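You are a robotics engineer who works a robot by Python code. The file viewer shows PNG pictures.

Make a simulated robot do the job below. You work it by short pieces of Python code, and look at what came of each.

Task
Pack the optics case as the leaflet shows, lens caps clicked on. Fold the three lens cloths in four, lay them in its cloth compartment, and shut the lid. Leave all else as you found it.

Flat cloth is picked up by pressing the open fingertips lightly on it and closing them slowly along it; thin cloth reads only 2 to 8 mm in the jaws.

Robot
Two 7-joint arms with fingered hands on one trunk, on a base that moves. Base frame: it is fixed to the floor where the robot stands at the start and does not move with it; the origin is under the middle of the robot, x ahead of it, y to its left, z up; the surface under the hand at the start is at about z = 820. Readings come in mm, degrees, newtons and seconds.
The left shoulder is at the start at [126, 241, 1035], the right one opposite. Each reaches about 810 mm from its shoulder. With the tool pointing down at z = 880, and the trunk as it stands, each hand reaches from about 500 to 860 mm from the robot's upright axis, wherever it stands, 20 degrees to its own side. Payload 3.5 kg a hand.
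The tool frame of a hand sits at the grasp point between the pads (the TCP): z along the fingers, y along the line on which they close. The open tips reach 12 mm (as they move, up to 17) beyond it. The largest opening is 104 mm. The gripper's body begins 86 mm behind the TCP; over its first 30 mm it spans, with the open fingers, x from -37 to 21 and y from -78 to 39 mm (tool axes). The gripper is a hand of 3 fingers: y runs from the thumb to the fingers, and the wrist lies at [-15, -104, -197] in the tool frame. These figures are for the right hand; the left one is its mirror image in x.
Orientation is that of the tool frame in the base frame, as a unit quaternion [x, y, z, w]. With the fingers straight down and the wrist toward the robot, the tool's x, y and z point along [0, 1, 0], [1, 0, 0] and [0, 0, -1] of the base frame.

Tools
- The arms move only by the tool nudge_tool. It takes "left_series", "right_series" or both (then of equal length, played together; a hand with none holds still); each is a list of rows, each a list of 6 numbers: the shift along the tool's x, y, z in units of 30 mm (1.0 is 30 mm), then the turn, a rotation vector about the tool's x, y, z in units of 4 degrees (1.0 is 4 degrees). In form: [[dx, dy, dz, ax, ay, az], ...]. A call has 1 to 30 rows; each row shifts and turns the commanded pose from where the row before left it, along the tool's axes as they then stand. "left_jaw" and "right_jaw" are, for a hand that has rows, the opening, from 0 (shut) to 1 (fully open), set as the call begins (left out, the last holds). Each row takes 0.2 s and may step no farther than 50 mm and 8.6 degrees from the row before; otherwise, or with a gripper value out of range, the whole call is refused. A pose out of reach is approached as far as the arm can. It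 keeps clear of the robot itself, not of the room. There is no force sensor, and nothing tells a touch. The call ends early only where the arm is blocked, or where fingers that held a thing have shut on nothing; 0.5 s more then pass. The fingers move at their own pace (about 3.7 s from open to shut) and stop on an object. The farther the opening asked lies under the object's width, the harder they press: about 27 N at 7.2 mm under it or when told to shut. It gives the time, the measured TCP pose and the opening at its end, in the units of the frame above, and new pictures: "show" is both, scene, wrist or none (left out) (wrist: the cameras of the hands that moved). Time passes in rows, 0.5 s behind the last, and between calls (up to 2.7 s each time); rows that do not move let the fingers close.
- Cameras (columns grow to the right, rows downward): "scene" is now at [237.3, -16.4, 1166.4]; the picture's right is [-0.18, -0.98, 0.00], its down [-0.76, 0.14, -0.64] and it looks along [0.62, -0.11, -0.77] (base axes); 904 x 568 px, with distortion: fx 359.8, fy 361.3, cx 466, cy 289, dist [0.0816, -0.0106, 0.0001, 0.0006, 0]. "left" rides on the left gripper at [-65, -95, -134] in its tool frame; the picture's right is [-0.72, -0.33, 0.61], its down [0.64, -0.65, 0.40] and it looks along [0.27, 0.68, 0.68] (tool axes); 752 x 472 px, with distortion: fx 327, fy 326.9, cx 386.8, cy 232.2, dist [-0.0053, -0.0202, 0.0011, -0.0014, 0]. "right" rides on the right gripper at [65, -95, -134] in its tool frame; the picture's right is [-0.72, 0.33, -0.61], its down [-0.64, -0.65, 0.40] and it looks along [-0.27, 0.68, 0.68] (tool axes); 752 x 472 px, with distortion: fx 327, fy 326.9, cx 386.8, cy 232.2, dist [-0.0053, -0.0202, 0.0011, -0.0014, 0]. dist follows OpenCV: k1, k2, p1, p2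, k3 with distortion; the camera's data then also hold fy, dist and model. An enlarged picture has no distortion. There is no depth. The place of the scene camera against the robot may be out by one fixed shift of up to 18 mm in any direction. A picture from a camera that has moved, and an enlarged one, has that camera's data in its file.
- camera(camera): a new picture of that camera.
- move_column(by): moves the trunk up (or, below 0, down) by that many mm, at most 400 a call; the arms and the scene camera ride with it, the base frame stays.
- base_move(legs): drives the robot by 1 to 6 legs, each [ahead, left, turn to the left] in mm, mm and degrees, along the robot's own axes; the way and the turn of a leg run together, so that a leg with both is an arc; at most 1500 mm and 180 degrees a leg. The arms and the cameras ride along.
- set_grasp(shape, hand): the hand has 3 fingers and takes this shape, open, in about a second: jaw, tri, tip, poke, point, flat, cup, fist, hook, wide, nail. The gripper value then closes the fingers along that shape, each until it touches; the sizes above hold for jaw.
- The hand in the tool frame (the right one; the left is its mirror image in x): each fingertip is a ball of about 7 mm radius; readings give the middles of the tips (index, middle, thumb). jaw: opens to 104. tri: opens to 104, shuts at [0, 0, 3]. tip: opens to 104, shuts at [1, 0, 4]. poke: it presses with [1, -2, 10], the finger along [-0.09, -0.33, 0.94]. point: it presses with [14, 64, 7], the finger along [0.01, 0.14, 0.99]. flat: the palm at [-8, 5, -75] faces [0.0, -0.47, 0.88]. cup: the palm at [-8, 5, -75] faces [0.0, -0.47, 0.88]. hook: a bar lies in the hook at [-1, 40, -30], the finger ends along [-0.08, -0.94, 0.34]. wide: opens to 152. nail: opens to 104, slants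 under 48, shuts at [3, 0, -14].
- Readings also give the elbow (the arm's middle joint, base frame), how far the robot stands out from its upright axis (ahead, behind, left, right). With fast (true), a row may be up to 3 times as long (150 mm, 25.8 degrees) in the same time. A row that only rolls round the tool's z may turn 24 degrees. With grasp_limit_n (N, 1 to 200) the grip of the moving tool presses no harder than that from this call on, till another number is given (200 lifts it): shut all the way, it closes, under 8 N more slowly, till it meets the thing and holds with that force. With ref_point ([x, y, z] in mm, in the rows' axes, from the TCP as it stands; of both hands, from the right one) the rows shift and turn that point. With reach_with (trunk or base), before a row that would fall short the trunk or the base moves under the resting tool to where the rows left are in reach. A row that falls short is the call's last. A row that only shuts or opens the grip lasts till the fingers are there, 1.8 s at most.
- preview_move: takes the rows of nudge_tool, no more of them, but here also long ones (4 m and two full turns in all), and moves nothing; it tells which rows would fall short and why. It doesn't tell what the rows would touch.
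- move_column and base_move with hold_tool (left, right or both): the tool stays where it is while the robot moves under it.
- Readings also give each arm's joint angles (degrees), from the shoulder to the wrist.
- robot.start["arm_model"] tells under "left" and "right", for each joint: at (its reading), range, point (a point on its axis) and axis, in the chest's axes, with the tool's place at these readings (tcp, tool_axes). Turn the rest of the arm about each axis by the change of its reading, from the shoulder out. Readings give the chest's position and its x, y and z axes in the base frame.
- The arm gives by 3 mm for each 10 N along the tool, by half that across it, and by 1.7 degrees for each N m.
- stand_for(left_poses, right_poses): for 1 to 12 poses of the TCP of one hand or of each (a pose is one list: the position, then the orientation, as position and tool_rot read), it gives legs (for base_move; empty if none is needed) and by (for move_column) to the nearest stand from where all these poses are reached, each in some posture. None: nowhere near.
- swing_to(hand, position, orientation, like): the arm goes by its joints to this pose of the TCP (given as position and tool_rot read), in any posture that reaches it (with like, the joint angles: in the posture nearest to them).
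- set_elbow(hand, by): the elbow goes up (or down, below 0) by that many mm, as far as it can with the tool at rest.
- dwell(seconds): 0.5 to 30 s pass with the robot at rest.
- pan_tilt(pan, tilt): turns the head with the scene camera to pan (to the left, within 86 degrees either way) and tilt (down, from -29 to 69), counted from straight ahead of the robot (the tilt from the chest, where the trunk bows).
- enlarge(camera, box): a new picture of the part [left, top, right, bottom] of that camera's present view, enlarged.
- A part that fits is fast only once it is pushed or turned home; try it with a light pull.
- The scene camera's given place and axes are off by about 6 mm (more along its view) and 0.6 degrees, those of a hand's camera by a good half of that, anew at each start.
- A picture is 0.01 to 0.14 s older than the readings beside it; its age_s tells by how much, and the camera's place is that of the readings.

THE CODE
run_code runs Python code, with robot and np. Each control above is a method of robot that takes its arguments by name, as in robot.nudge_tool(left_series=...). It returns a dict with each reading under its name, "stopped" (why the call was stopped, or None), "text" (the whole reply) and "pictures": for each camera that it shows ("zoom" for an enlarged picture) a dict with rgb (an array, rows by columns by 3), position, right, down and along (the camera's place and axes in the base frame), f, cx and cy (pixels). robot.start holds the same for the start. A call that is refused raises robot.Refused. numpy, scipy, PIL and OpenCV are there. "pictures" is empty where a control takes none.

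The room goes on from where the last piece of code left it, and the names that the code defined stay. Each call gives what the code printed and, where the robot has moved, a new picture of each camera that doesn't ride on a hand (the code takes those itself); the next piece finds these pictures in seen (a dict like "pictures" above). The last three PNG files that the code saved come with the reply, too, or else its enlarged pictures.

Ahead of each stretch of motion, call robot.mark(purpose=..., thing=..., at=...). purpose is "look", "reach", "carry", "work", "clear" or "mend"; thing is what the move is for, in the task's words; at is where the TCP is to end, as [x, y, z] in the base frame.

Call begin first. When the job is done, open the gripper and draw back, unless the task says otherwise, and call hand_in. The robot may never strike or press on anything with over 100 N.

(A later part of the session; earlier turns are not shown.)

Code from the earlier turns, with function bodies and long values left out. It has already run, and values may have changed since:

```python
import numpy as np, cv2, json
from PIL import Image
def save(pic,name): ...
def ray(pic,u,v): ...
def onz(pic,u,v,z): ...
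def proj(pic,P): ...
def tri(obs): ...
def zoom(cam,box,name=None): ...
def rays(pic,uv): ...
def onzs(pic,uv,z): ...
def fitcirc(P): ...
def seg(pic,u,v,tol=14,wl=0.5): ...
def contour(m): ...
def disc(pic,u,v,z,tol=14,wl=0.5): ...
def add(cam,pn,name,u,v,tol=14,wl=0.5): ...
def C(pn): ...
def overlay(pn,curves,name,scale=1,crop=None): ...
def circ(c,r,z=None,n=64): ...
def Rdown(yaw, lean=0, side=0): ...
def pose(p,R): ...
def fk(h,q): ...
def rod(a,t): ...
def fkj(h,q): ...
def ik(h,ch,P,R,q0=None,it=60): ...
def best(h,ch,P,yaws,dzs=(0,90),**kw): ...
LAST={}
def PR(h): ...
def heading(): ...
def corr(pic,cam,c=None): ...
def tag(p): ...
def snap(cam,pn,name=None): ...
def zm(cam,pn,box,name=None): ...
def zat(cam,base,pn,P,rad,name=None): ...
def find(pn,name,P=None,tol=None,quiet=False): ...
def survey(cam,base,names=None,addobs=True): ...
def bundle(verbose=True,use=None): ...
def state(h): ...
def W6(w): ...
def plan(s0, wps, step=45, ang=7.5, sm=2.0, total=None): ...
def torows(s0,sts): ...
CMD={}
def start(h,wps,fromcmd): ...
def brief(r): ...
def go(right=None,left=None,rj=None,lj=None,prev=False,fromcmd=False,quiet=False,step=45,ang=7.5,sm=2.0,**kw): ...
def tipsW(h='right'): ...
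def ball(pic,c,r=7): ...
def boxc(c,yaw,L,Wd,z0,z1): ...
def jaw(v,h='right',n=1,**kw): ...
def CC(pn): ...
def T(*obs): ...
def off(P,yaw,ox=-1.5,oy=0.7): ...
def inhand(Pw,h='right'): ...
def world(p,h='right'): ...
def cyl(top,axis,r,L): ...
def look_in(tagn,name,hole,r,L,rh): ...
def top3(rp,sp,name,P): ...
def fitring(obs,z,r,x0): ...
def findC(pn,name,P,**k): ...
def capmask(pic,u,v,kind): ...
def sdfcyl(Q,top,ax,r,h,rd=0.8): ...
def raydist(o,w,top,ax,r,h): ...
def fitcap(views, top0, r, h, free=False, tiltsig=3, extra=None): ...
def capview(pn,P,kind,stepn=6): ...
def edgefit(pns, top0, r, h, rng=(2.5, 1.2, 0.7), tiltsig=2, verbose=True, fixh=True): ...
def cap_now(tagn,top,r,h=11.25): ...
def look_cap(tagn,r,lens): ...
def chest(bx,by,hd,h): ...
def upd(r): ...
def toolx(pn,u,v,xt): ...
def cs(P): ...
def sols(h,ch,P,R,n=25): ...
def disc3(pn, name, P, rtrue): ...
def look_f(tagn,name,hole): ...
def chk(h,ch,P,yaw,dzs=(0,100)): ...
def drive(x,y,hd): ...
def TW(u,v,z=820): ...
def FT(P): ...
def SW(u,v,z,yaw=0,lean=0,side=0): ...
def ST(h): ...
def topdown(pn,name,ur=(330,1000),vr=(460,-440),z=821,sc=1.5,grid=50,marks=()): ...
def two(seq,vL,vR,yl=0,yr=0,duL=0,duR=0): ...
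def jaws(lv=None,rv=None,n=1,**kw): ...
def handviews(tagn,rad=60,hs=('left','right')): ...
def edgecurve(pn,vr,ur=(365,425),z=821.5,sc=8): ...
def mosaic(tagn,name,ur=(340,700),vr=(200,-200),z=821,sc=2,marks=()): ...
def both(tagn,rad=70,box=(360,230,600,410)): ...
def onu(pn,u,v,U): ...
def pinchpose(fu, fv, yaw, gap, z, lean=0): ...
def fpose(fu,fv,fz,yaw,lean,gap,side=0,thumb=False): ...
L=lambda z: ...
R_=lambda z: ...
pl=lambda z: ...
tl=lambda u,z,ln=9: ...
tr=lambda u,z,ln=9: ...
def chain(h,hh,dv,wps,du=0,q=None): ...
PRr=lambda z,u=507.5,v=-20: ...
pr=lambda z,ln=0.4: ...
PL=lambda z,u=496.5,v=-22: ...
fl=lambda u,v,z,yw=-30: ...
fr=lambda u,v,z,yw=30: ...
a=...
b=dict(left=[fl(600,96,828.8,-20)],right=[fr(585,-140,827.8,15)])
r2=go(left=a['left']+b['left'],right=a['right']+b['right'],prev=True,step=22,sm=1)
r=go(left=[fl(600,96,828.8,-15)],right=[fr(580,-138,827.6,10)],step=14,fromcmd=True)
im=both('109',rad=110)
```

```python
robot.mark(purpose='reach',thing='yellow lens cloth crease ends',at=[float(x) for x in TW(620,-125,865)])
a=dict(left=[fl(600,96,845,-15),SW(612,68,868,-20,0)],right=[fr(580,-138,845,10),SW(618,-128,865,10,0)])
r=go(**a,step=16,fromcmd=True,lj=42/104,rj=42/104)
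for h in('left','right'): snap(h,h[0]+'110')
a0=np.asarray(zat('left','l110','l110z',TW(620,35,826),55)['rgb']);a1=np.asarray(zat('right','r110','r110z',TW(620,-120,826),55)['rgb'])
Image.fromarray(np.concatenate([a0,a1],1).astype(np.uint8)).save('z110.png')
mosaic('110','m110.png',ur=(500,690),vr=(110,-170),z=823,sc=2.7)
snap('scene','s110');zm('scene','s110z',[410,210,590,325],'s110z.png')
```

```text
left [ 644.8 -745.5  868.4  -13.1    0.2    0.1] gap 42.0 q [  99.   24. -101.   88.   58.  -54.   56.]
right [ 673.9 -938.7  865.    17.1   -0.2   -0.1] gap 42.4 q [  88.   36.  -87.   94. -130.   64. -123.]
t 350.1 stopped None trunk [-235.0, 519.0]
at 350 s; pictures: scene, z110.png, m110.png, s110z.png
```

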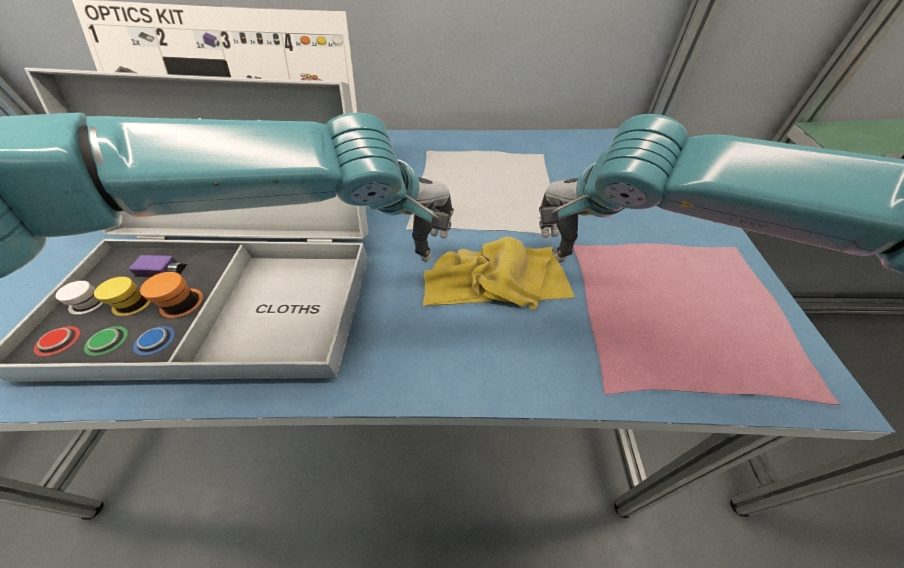

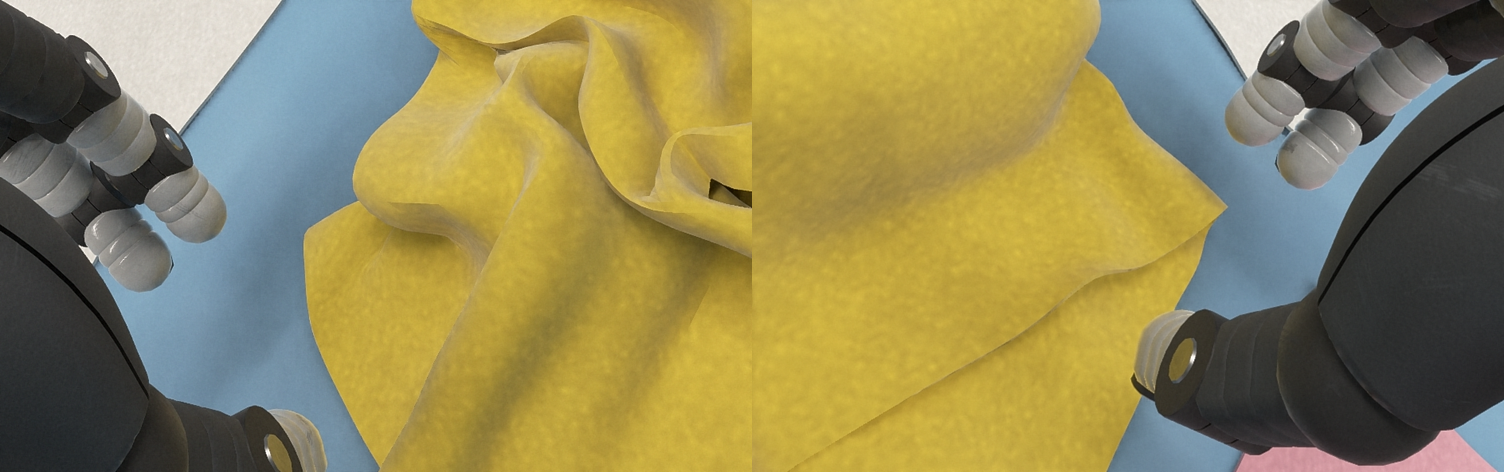

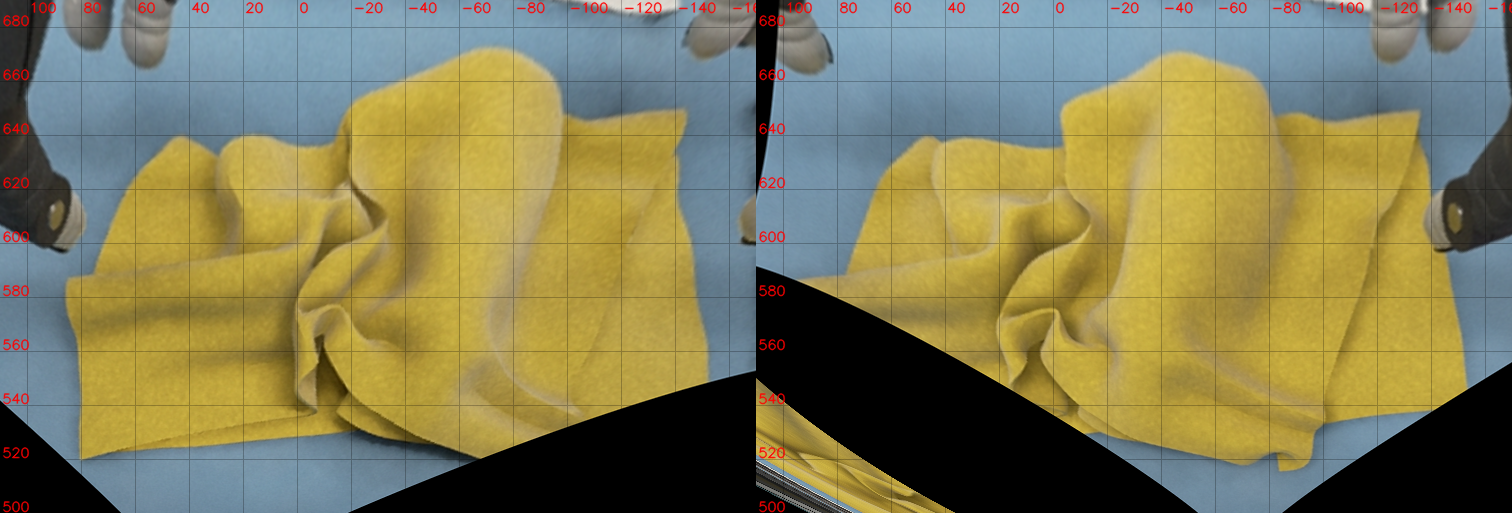

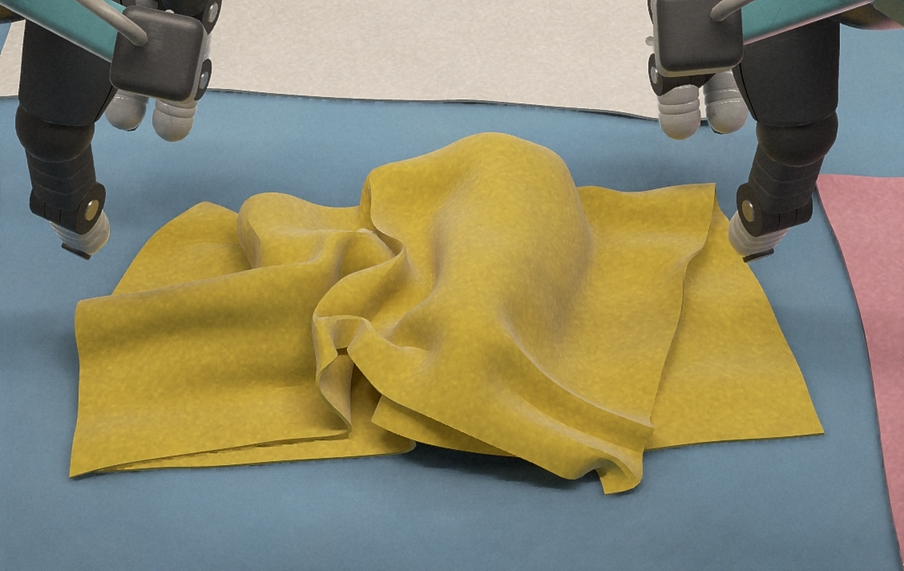

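```python
pl=lambda z:SW(622.5,51,z,-16,0.3);pr=lambda z:SW(623,-114,z,0,0.3)
a=dict(left=[pl(850),(pl(838),6),(pl(831.0),3)],right=[pr(850),(pr(838),6),(pr(831.2),3)])
r=go(**a,prev=True,step=12,sm=1)
if 'every row' in r['text']:
    r=go(**a,step=12,sm=1,lj=32/104,rj=40/104)
    print([FT(t).round(1) for t in tipsW('left')],[FT(t).round(1) for t in tipsW('right')])
    r=jaws(0,0,grasp_limit_n=15)
    im=both('111',rad=60);Image.fromarray(im).save('b111.png')
    r=go(left=[(pl(838),4),SW(621,56,862,-14,0)],right=[(pr(838),4),SW(622,-117,862,0,0)],step=10,fromcmd=True)
    im=both('112',rad=90);Image.fromarray(im).save('b112.png')
    snap('scene','s112');zm('scene','s112z',[400,205,590,325],'s112z.png')
    print(LAST['left_fingertips'],LAST['right_fingertips'])
```

```text
8 rows: every row is in reach
left fingertips at the last pose, as now bent (base frame): [[683.0, -771.0, 827.0], [686.0, -754.0, 827.0], [628.0, -756.0, 828.0]]
right fingertips at the last pose, as now bent (base frame): [[705.0, -915.0, 827.0], [707.0, -932.0, 827.0], [649.0, -928.0, 828.0]]
left [ 656.6 -761.2  832.7   -9.3    0.2   -0.3] gap 31.4 q [  94.   19. -101.   82.   53.  -53.   61.]
right [ 678.  -924.4  833.6    7.1    0.4    0.1] gap 40.1 q [  85.   30.  -88.   90. -138.   68. -110.]
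t 351.9 stopped None trunk [-235.0, 519.0]
[array([642.5,  38.1, 828.6]), array([647.3,  53.8, 828. ]), array([598.7,  57.6, 829.6])] [array([ 650.3, -108.2,  830.7]), array([ 650.2, -125.8,  829.8]), array([ 595.6, -114.5,  830.2])]
left gap 0.0 tips [[-7.2, -4.5, 2.1], [10.1, -2.6, 2.3], [2.4, -9.3, 1.1]] [621.5  50.8 831.4 -16.2   0.1  -0.2]
right gap 1.1 tips [[3.2, -1.4, 3.1], [-11.1, -0.5, 2.7], [-1.2, -16.2, 3.0]] [ 622.5 -113.4  833.3    0.1    0.3   -0. ]
t 354.4 None
!! stopped in row 4 (left hand) : the held thing left the tool; the commanded pose is now the measured one
clock: 355.5
left_position: [655.8, -760.0, 839.6]
left_tool_rot: [0.759, 0.651, -0.001, 0.002]
left_finger_gap: 0.0
left_shape: jaw
left_fingertips: [[-7.2, -4.5, 2.1], [10.5, -2.0, 3.3], [2.1, -7.4, 0.7]]
left_joint angles: [95.9, 19.5, -102.1, 82.7, 53.9, -53.6, 62.3]
left_elbow: [381.0, -520.0, 1106.0]
right_position: [677.1, -925.4, 838.8]
right_tool_rot: [0.663, 0.749, 0.001, 0.002]
right_finger_gap: 0.0
right_shape: jaw
right_fingertips: [[7.4, -1.3, 2.9], [-10.7, -0.4, 4.2], [0.3, -15.6, 2.8]]
right_joint angles: [85.8, 30.3, -87.9, 90.8, -137.8, 69.0, -110.3]
right_elbow: [447.0, -1200.0, 1067.0]
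left joints allow a turn about the tool's z of: [80.0, -90.0]
right joints allow a turn about the tool's z of: [90.0, -40.0]
trunk travel left (down, up): [-234.0, 520.0]
robot x, y, heading: [45.5, -886.5, 7.8]
stands out: [660.0, 240.0, 380.0, 430.0]
chest position: [114.4, -874.4, 1140.4]
chest axes: [[0.9735, 0.1334, -0.1859], [-0.1357, 0.9907, 0.0001], [0.1842, 0.0252, 0.9826]]
head pan, tilt: [0.1, 49.9]
stopped in row 4 (left hand): the held thing left the tool; the commanded pose is now the measured one
left [ 655.8 -760.   839.6   -8.8    0.1   -0.2] gap 0.0 q [  96.   20. -102.   83.   54.  -54.   62.]
right [ 677.1 -925.4  838.8    7.     0.2   -0.1] gap 0.0 q [  86.   30.  -88.   91. -138.   69. -110.]
t 355.5 stopped stopped in row 4 (left hand): the held thing left the tool; the commanded pose is now the measured one trunk [-234.0, 520.0]
[[-7.2, -4.5, 2.1], [10.5, -2.0, 3.3], [2.1, -7.4, 0.7]] [[7.4, -1.3, 2.9], [-10.7, -0.4, 4.2], [0.3, -15.6, 2.8]]
at 356 s; pictures: scene, b111.png, b112.png, s112z.png
```

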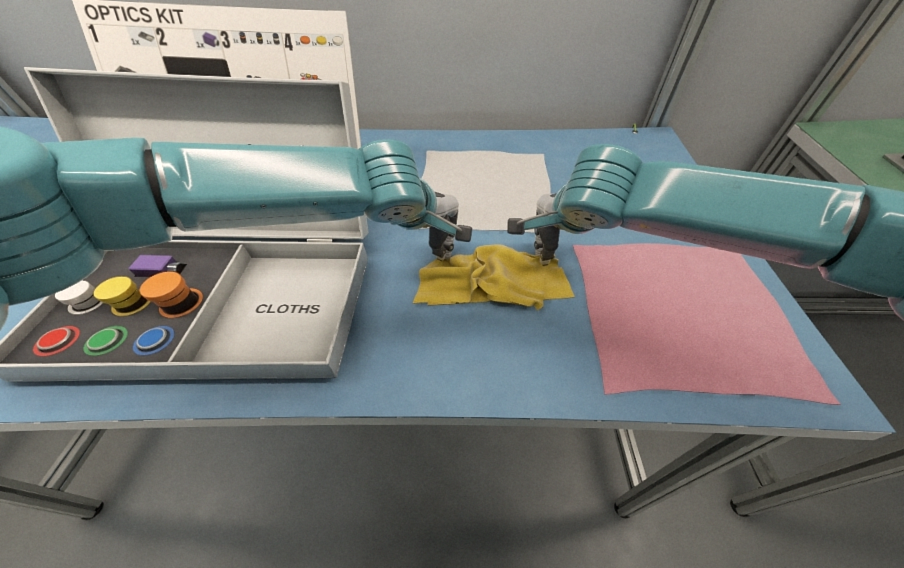

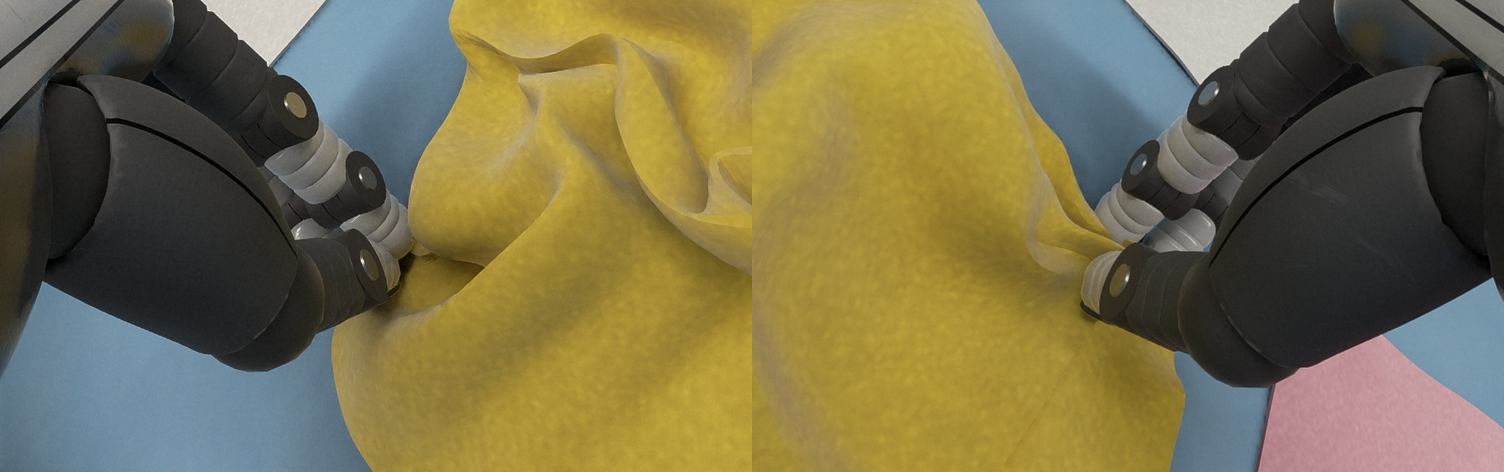

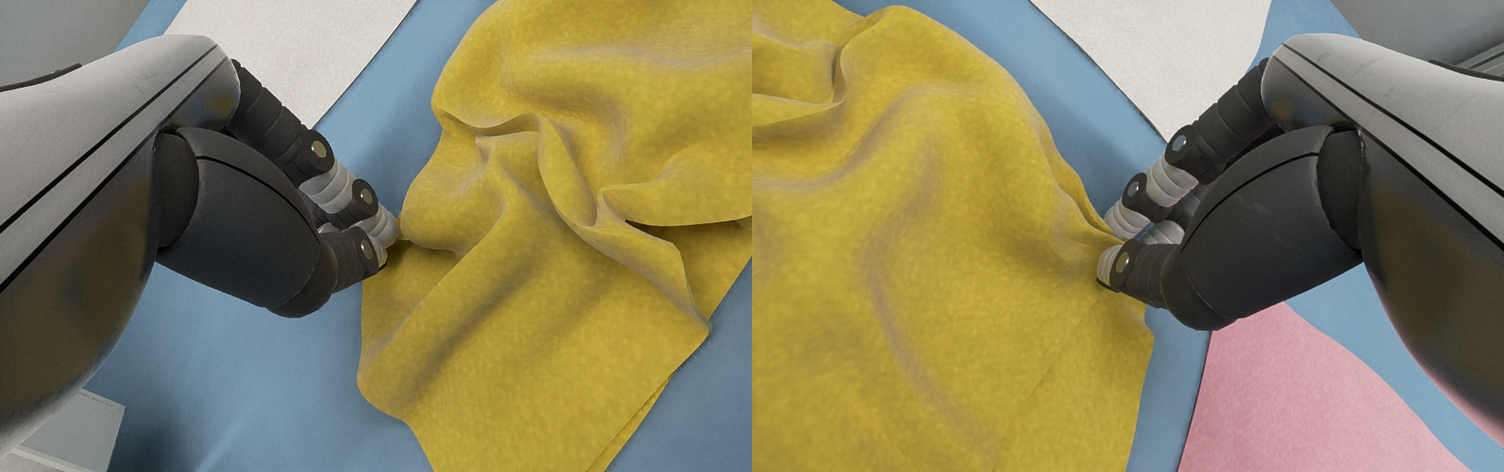

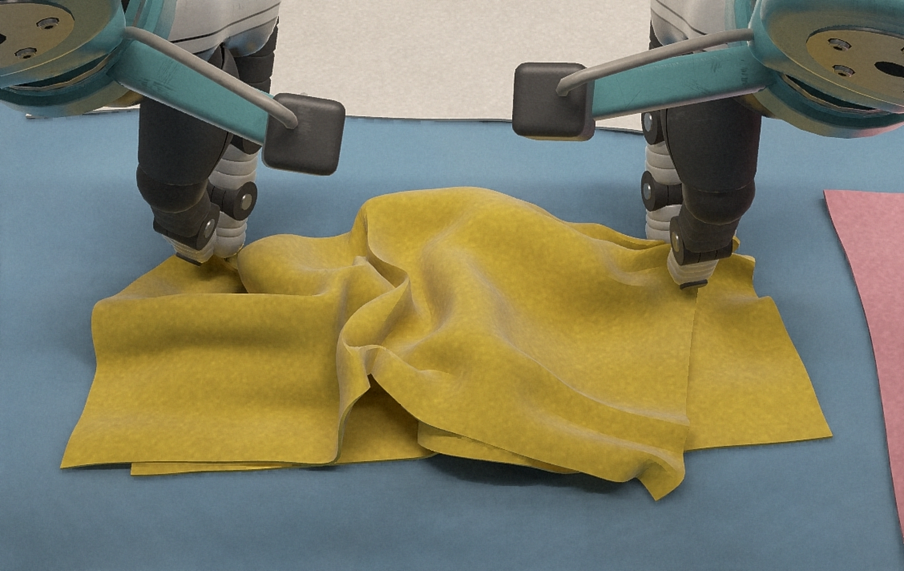

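```python
CMD.clear()
robot.mark(purpose='mend',thing='yellow lens cloth (straighten crease)',at=[float(x) for x in TW(622,-172,850)])
r=go(left=[(SW(618,52,829.5,-16,0),3)],right=[SW(622,-116,846,0,0)],step=4,quiet=True)
r=go(right=[SW(622,-170,850,0,0)],step=12)
im=both('113',rad=90);Image.fromarray(im).save('b113.png')
snap('scene','s113');zm('scene','s113z',[400,205,610,335],'s113z.png')
print(LAST['left_fingertips'],LAST['right_fingertips'])
```

```text
left [ 653.4 -759.7  831.2   -8.8    0.2   -0.3] gap 0.0 q [  95.   20. -102.   83.   52.  -53.   63.]
right [ 683.  -980.1  849.9    7.    -0.2    0. ] gap 0.0 q [  87.   39.  -87.   94. -134.   66. -115.]
t 358.9 stopped None trunk [-234.0, 520.0]
[[-7.2, -4.5, 2.1], [10.8, -2.4, 2.7], [2.1, -7.4, 0.7]] [[7.4, -1.3, 2.9], [-10.7, -0.4, 4.2], [0.3, -15.6, 2.8]]
at 359 s; pictures: scene, b113.png, s113z.png
```

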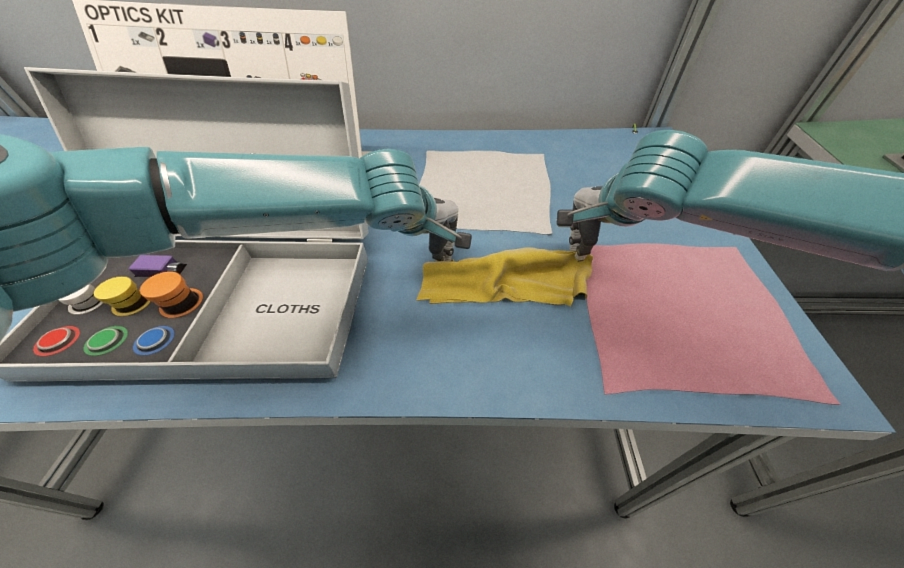

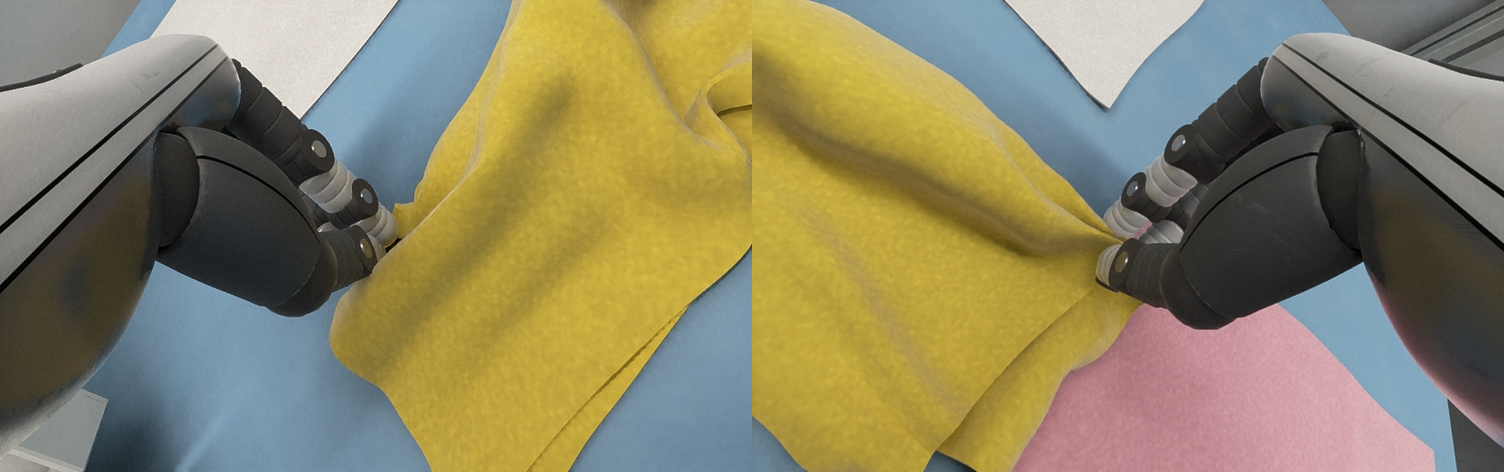

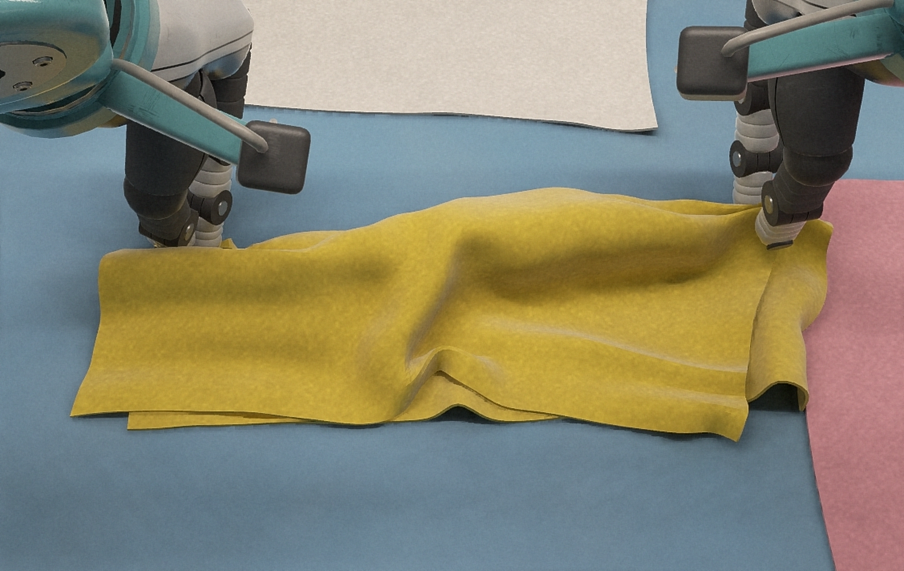

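```python
r=go(left=[(SW(619,52,838,-16,0),8),SW(628,56,856,-8,0)],right=[SW(624,-168,850,0,0),SW(626,-165,850,0,0)],step=12,fromcmd=True,lj=0)
r=jaws(36/104,None)
snap('left','l114');zat('left','l114','l114z',TW(615,50,826),55,'l114z.png')
snap('right','r114');zat('right','r114','r114z',TW(615,50,826),55,'r114z.png')
mosaic('114','m114.png',ur=(500,690),vr=(110,-190),z=824,sc=2.5,marks=[FT(t)[:2] for t in tipsW('left')])
```

```text
left [ 661.4 -754.8  856.2   -0.9   -0.1   -0.2] gap 0.0 q [  97.   18. -100.   82.   53.  -60.   69.]
right [ 686.9 -974.7  850.1    7.    -0.1   -0.1] gap 0.0 q [  87.   38.  -87.   93. -134.   66. -116.]
t 360.4 stopped None trunk [-234.0, 520.0]
left gap 35.9 tips [[-5.9, 25.0, 4.1], [10.6, 24.8, 3.7], [-0.5, -26.8, 2.5]] [627.3  56.  856.1  -8.   -0.1  -0.2]
t 361.6 None
at 362 s; pictures: scene, l114z.png, m114.png
```

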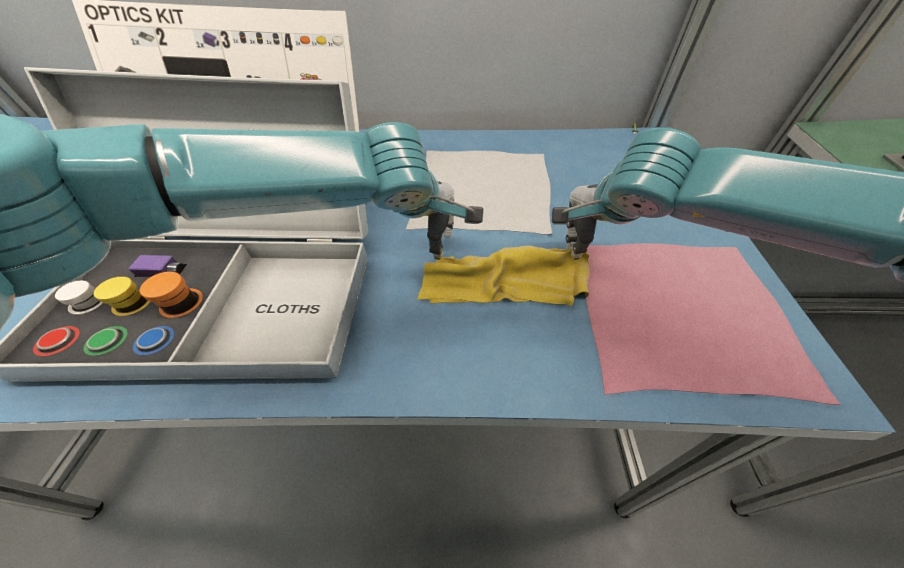

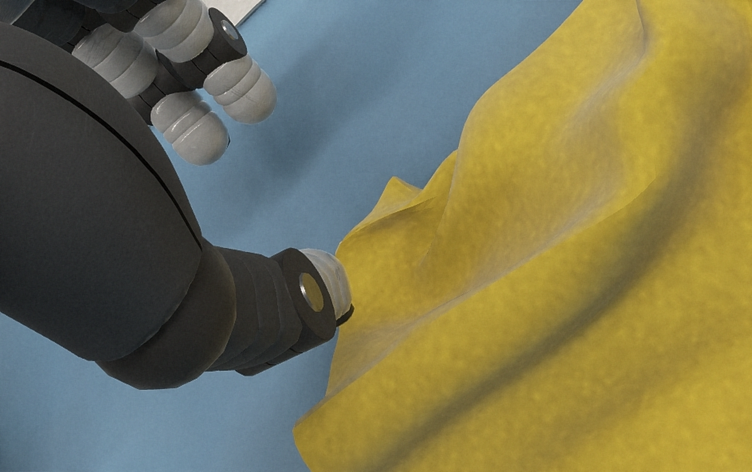

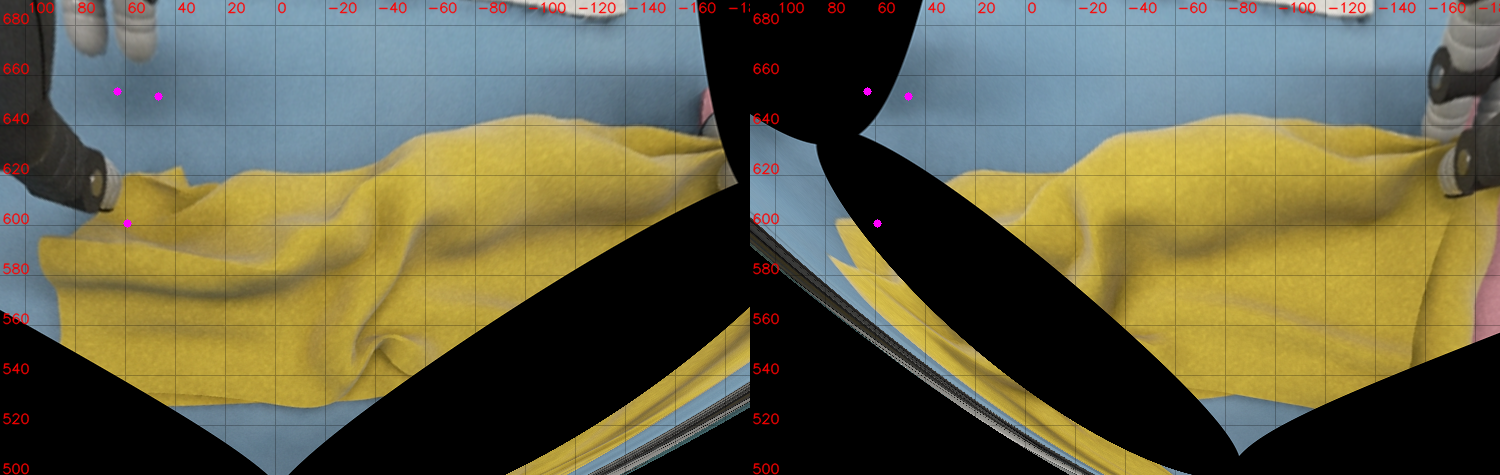

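```python
pl=lambda z,u=610:SW(u,39,z,-5,0.3)
r=go(left=[pl(846),(pl(838),6),(pl(831.2),3)],step=12,sm=1,lj=29/104)
print([FT(t).round(1) for t in tipsW('left')])
r=go(left=[pl(831.2,604)],step=1.2,sm=0,lj=0,fromcmd=True,grasp_limit_n=15,quiet=True)
r=jaws(0,None)
a0=np.asarray(zm('left','l115a',[290,200,530,350])['rgb'])
r=go(left=[(pl(838,604),4),SW(606,40,858,-5,0)],right=[SW(626,-165,852,0,0),SW(624,-165,860,0,0)],step=10,fromcmd=True)
a1=np.asarray(zm('left','l115b',[290,200,530,350])['rgb'])
Image.fromarray(np.concatenate([a0,a1],1).astype(np.uint8)).save('z115.png')
snap('scene','s115');zm('scene','s115z',[400,205,610,335],'s115z.png')
print(LAST['left_fingertips'],LAST['right_fingertips'])
```

```text
left [ 646.9 -773.9  833.     1.9    0.5    0.3] gap 30.0 q [  95.   15. -102.   84.   48.  -63.   78.]
right [ 686.6 -974.7  850.     7.    -0.1   -0.1] gap 0.0 q [  87.   38.  -87.   93. -134.   66. -116.]
t 363.3 stopped None trunk [-234.0, 520.0]
[array([632.6,  30.8, 828.8]), array([632.4,  47.6, 829.3]), array([589.4,  40.9, 829.8])]
left gap 0.0 tips [[-7.1, 1.3, 4.2], [11.4, 0.8, 5.2], [0.3, -14.3, 4.6]] [604.9  39.3 833.8  -5.1   0.6   0.2]
t 365.7 None
left [ 642.6 -773.4  857.6    1.9    0.     0.3] gap 0.0 q [  97.   17. -100.   86.   50.  -66.   76.]
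right [ 685.3 -975.1  860.     7.    -0.1   -0.1] gap 0.0 q [  88.   38.  -86.   94. -133.   68. -116.]
t 367.5 stopped None trunk [-234.0, 520.0]
[[-4.6, 2.1, 3.5], [11.4, 1.4, 4.8], [1.0, -12.6, 4.1]] [[7.4, -1.3, 2.9], [-10.7, -0.4, 4.2], [0.3, -15.6, 2.8]]
at 367 s; pictures: scene, z115.png, s115z.png
```

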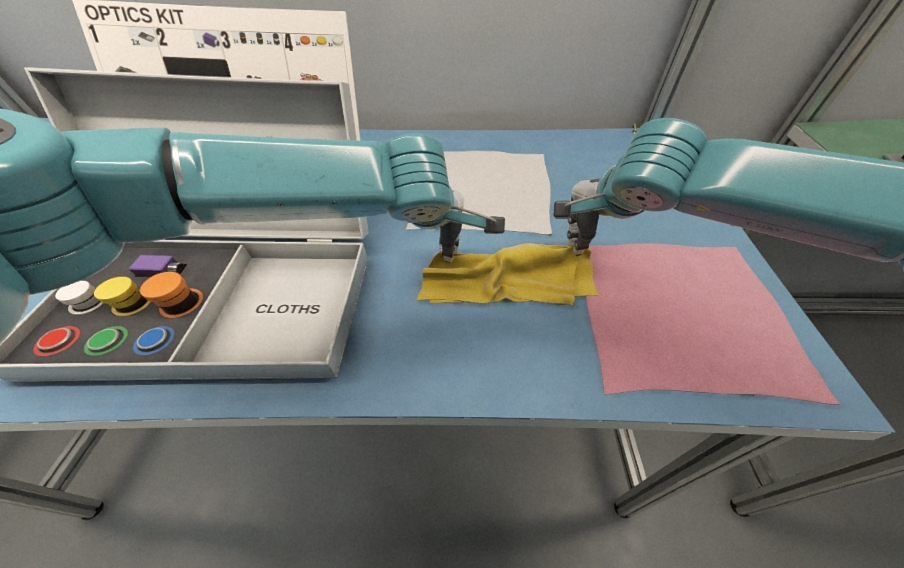

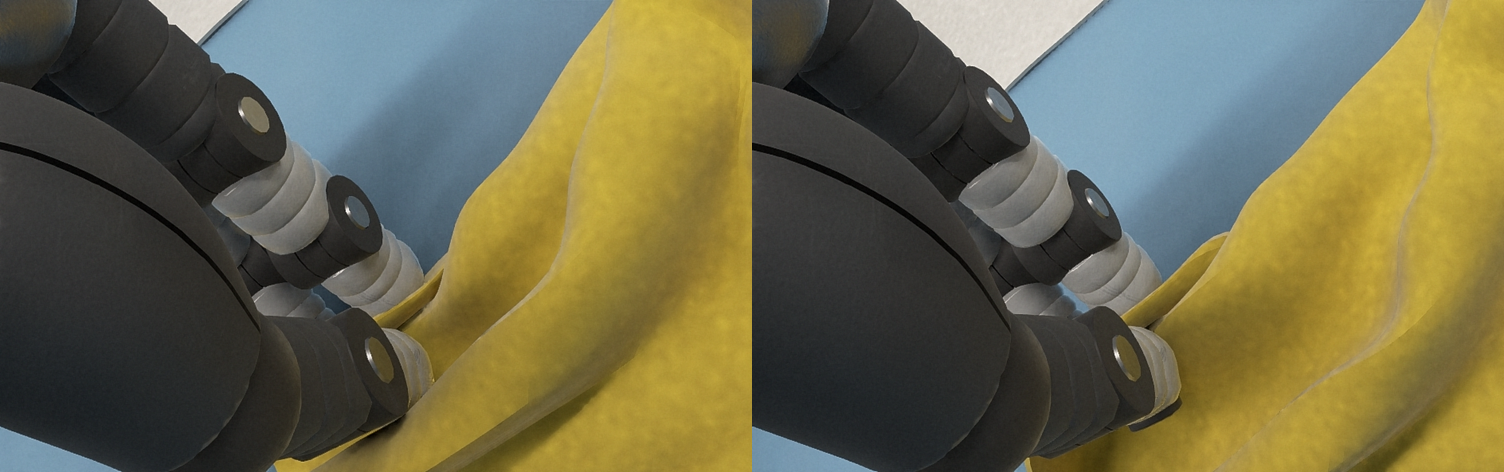

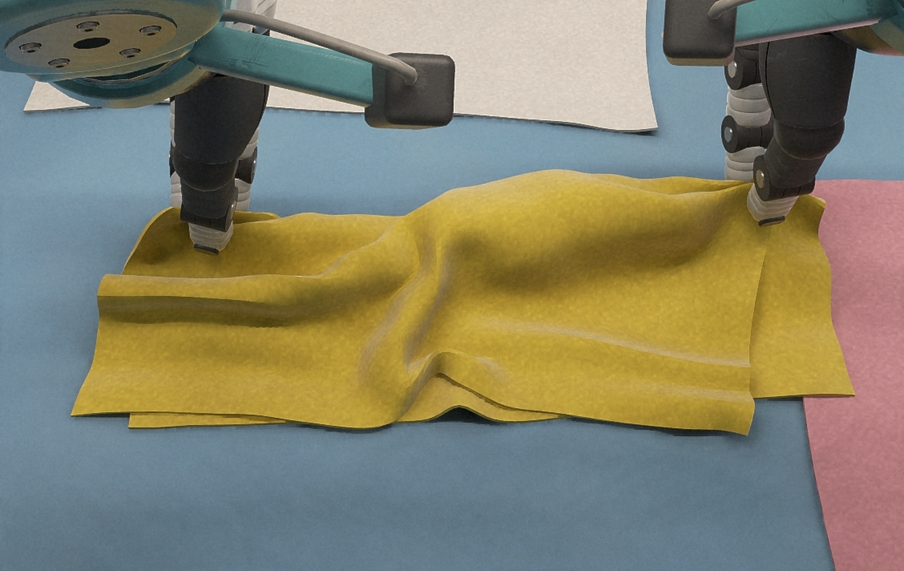

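```python
a=dict(left=[SW(590,62,920,-2,0),SW(555,92,985,0,0)],right=[SW(598,-152,920,0,0),SW(555,-130,985,0,0)])
r=go(**a,prev=True,step=22)
if 'every row' in r['text']:
    robot.mark(purpose='work',thing='yellow lens cloth (hang straight)',at=[float(x) for x in TW(555,92,985)])
    r=go(**a,step=22)
    im=both('116',rad=120);Image.fromarray(im).save('b116.png')
    snap('scene','s116');zm('scene','s116z',[370,150,620,310],'s116z.png')
for hh in (100,60,20):
  for du in (-130,-180,-230):
    print('h',hh,'du',du,'lay L',chain('left',hh,0,[SW(330,92,985),SW(330,92,905),SW(465,92,843)],du),'R',chain('right',hh,0,[SW(330,-130,985),SW(330,-130,905),SW(465,-130,843)],du))
    print('      edge L',chain('left',hh,0,[SW(400,60,880,0,20),SW(330,-20,820,0,50),SW(340,-20,820,0,60),SW(345,-20,990,0,20)],du),'crease R',chain('right',hh,0,[SW(450,-20,831),SW(450,-20,990)],du))
```

```text
9 rows: every row is in reach
left fingertips at the last pose, as now bent (base frame): [[588.0, -732.0, 981.0], [585.0, -716.0, 981.0], [572.0, -728.0, 981.0]]
right fingertips at the last pose, as now bent (base frame): [[610.0, -942.0, 982.0], [613.0, -960.0, 981.0], [596.0, -951.0, 982.0]]
left [ 584.5 -727.1  984.7    6.9    0.3   -0. ] gap 0.0 q [111.  30. -94. 107.  62. -81.  80.]
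right [ 611.7 -948.7  985.3    7.1   -0.1   -0.1] gap 0.0 q [ 100.   39.  -80.  112. -122.   88. -108.]
t 369.6 stopped None trunk [-234.0, 520.0]
h 100 du -130 lay L [(16, 127), (16, 128), (40, 93)] R [(11, 132), (11, 133), (31, 98)]
      edge L [(22, 119), (30, 105), (29, 96), (4, 121)] crease R [(33, 90), (40, 93)]
h 100 du -180 lay L [(27, 117), (27, 117), (43, 78)] R [(22, 121), (22, 122), (36, 83)]
      edge L [(30, 108), (29, 98), (28, 90), (6, 112)] crease R [(34, 75), (36, 79)]
h 100 du -230 lay L [(33, 105), (35, 105), (35, 58)] R [(34, 109), (34, 110), (43, 65)]
      edge L [(39, 96), (29, 90), (27, 82), (13, 102)] crease R [(28, 56), (30, 60)]
h 60 du -130 lay L [(15, 128), (12, 131), (37, 99)] R [(10, 133), (7, 136), (35, 104)]
      edge L [(18, 124), (29, 113), (29, 106), (-10, 122)] crease R [(37, 96), (36, 95)]
h 60 du -180 lay L [(26, 118), (23, 120), (42, 85)] R [(21, 123), (18, 125), (39, 90)]
      edge L [(26, 114), (29, 107), (28, 100), (-6, 114)] crease R [(36, 82), (37, 81)]
h 60 du -230 lay L [(31, 106), (33, 109), (39, 67)] R [(32, 111), (30, 114), (45, 73)]
      edge L [(34, 102), (29, 100), (28, 92), (8, 104)] crease R [(31, 65), (31, 64)]
h 20 du -130 lay L [(16, 128), (10, 133), (35, 104)] R [(11, 133), (5, 139), (35, 109)]
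      edge L [(15, 128), (23, 121), (28, 114), (-77, 123)] crease R [(40, 101), (33, 96)]
h 20 du -180 lay L [(25, 118), (20, 123), (38, 90)] R [(21, 123), (15, 128), (42, 96)]
      edge L [(23, 118), (27, 115), (28, 109), (-38, 115)] crease R [(38, 88), (36, 83)]
h 20 du -230 lay L [(28, 107), (31, 112), (42, 74)] R [(31, 112), (27, 117), (46, 80)]
      edge L [(30, 107), (28, 108), (28, 102), (5, 106)] crease R [(34, 73), (32, 66)]
at 371 s; pictures: scene, b116.png, s116z.png
```

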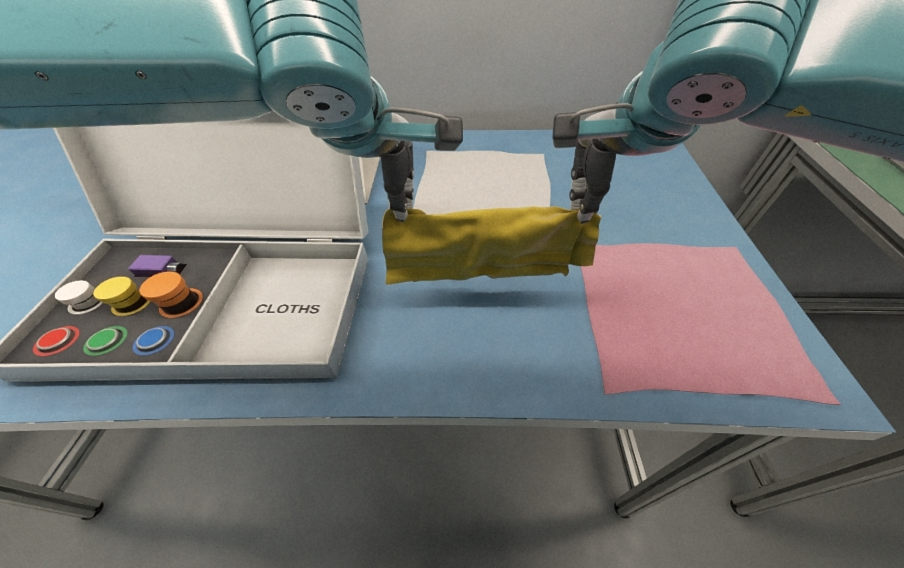

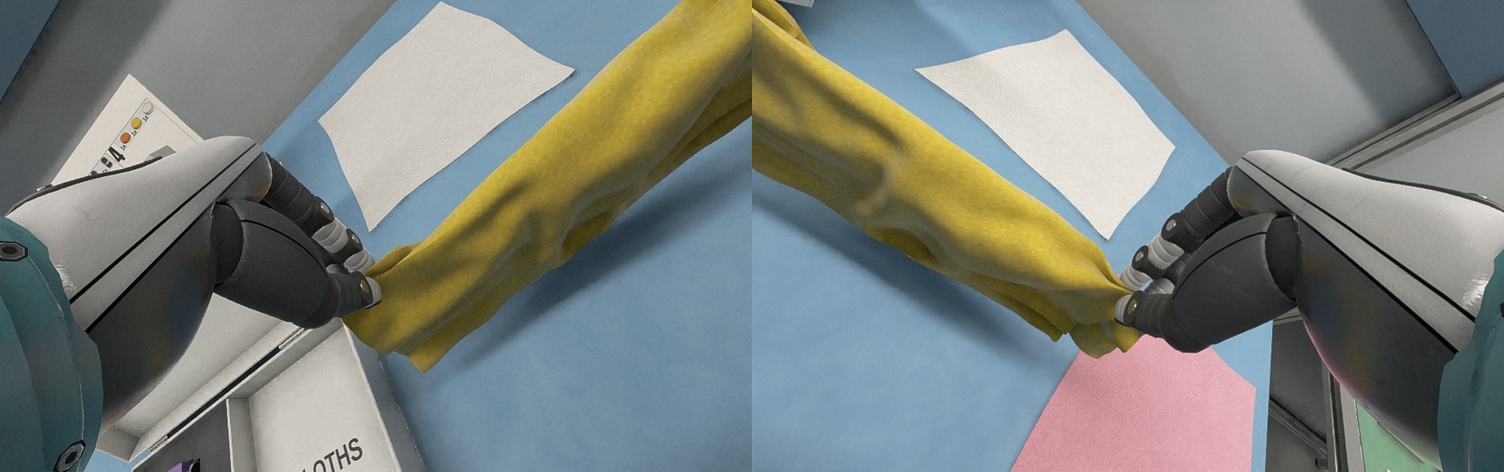

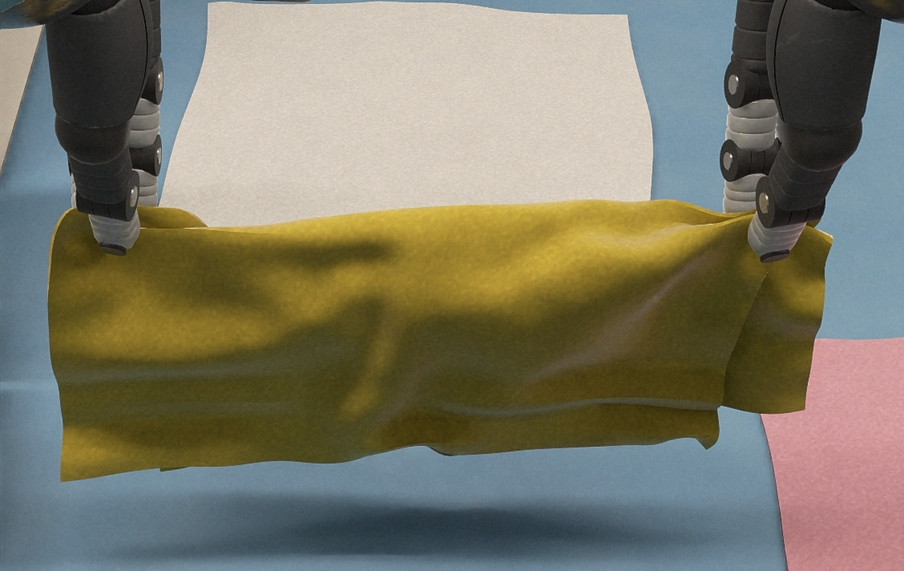

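```python
for nm,obs in dict(NL=[('s116z',61,481),('l116_x',421,373)],NR=[('s116z',712,447),('r116_x',1052-752,341)],FR=[('s116z',805,409),('r116_x',1126-752,352)]).items():
    x=T(*obs);print(nm,(FT(x[0]).round(1),x[1:]))
for nm,px in dict(FL=(161,469),mid=(440,452)).items(): print(nm,[np.round(onu('s116z',*px,u),0) for u in (545,555,565)])
zm('scene','s116e',[400,395,560,445],'s116e.png')
topdown('s116','t116.png',ur=(310,400),vr=(200,-240),z=819.5,sc=3,grid=10)
```

```text
NL (array([522.8, 131.9, 864.8]), ([1.8, 1.8],))
NR (array([ 538.3, -133. ,  869.8]), ([1.0, 1.0],))
FR (array([ 559.7, -183.4,  875.7]), ([9.1, 9.1],))
FL [array([545.,  94., 846.]), array([555.,  97., 835.]), array([565.,  99., 823.])]
mid [array([545., -24., 858.]), array([555., -25., 847.]), array([565., -26., 836.])]
at 371 s; pictures: s116e.png, t116.png
```

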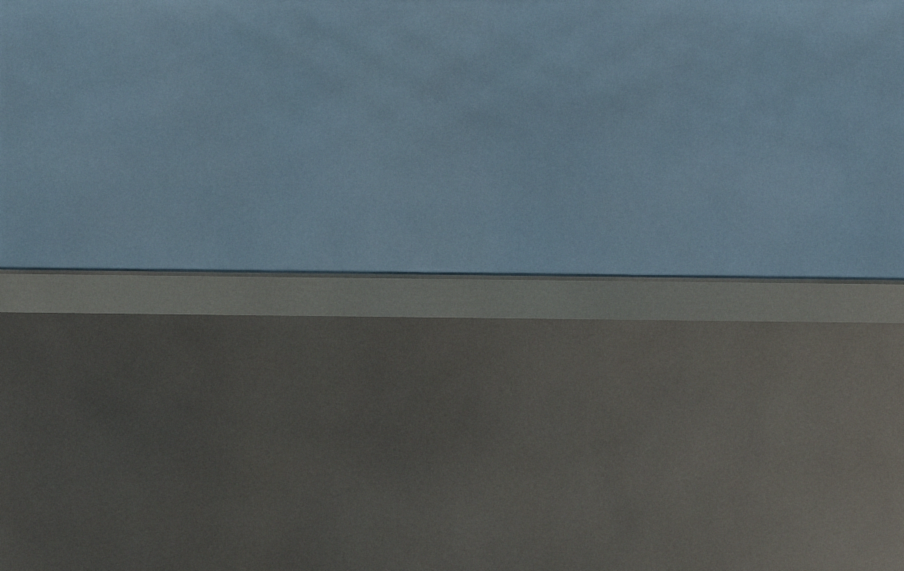

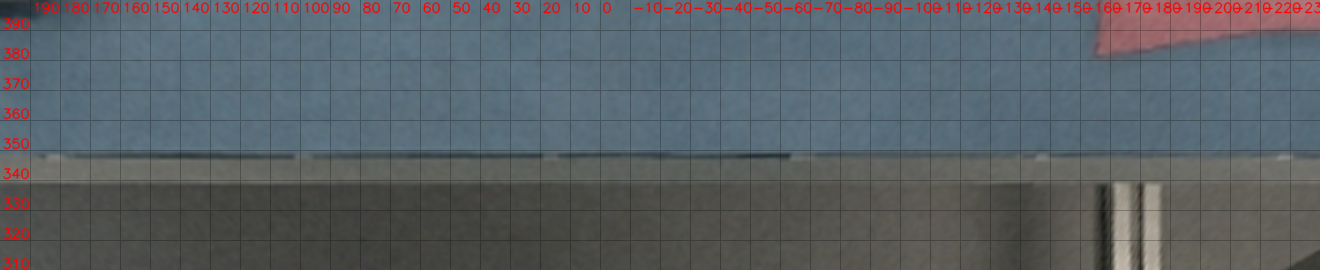

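```python
robot.mark(purpose='carry',thing='yellow lens cloth (to the table edge)',at=[float(x) for x in TW(450,122,843)])
b=TW(-180,20,0)
r=upd(robot.base_move(legs=[drive(b[0],b[1],7.5)]));CMD.clear();brief(r);print(r['robot x, y, heading'],ST('left'),ST('right'))
a=dict(left=[SW(335,122,955),SW(333,122,905),SW(365,122,875),SW(448,122,843)],right=[SW(335,-100,955),SW(333,-100,905),SW(365,-100,875),SW(444,-100,843)])
r=go(**a,prev=True,step=20)
if 'every row' in r['text']:
    r=go(**a,step=20)
    snap('scene','s117');zm('scene','s117z',[350,230,610,400],'s117z.png')
    topdown('s117z','t117.png',ur=(300,500),vr=(190,-190),z=821,sc=2.6,grid=20)
    im=both('117',rad=140);Image.fromarray(im).save('b117.png')
```

```text
left [ 403.7 -735.6  985.4    6.6    0.3    0.1] gap 0.0 q [111.  29. -94. 107.  62. -81.  80.]
right [ 429.4 -957.5  985.4    6.6   -0.1    0.4] gap 0.0 q [ 100.   40.  -80.  112. -122.   87. -108.]
t 373.2 stopped None trunk [-234.0, 520.0]
[-136.1, -887.4, 7.5] [374.  106.6 985.4  -0.4   0.3   0.1] [ 372.4 -116.8  985.4   -0.4   -0.1    0.4]
14 rows: every row is in reach
left fingertips at the last pose, as now bent (base frame): [[478.0, -716.0, 839.0], [475.0, -700.0, 839.0], [462.0, -712.0, 839.0]]
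right fingertips at the last pose, as now bent (base frame): [[497.0, -925.0, 840.0], [500.0, -943.0, 839.0], [483.0, -934.0, 840.0]]
left [ 474.8 -711.2  842.6    7.    -0.2    0.1] gap 0.0 q [  96.   24. -102.   86.   50.  -62.   75.]
right [ 497.8 -931.7  842.9    7.2   -0.2   -0.2] gap 0.0 q [  87.   30.  -89.   90. -136.   68. -111.]
t 376.6 stopped None trunk [-234.0, 520.0]
at 377 s; pictures: scene, s117z.png, t117.png, b117.png
```

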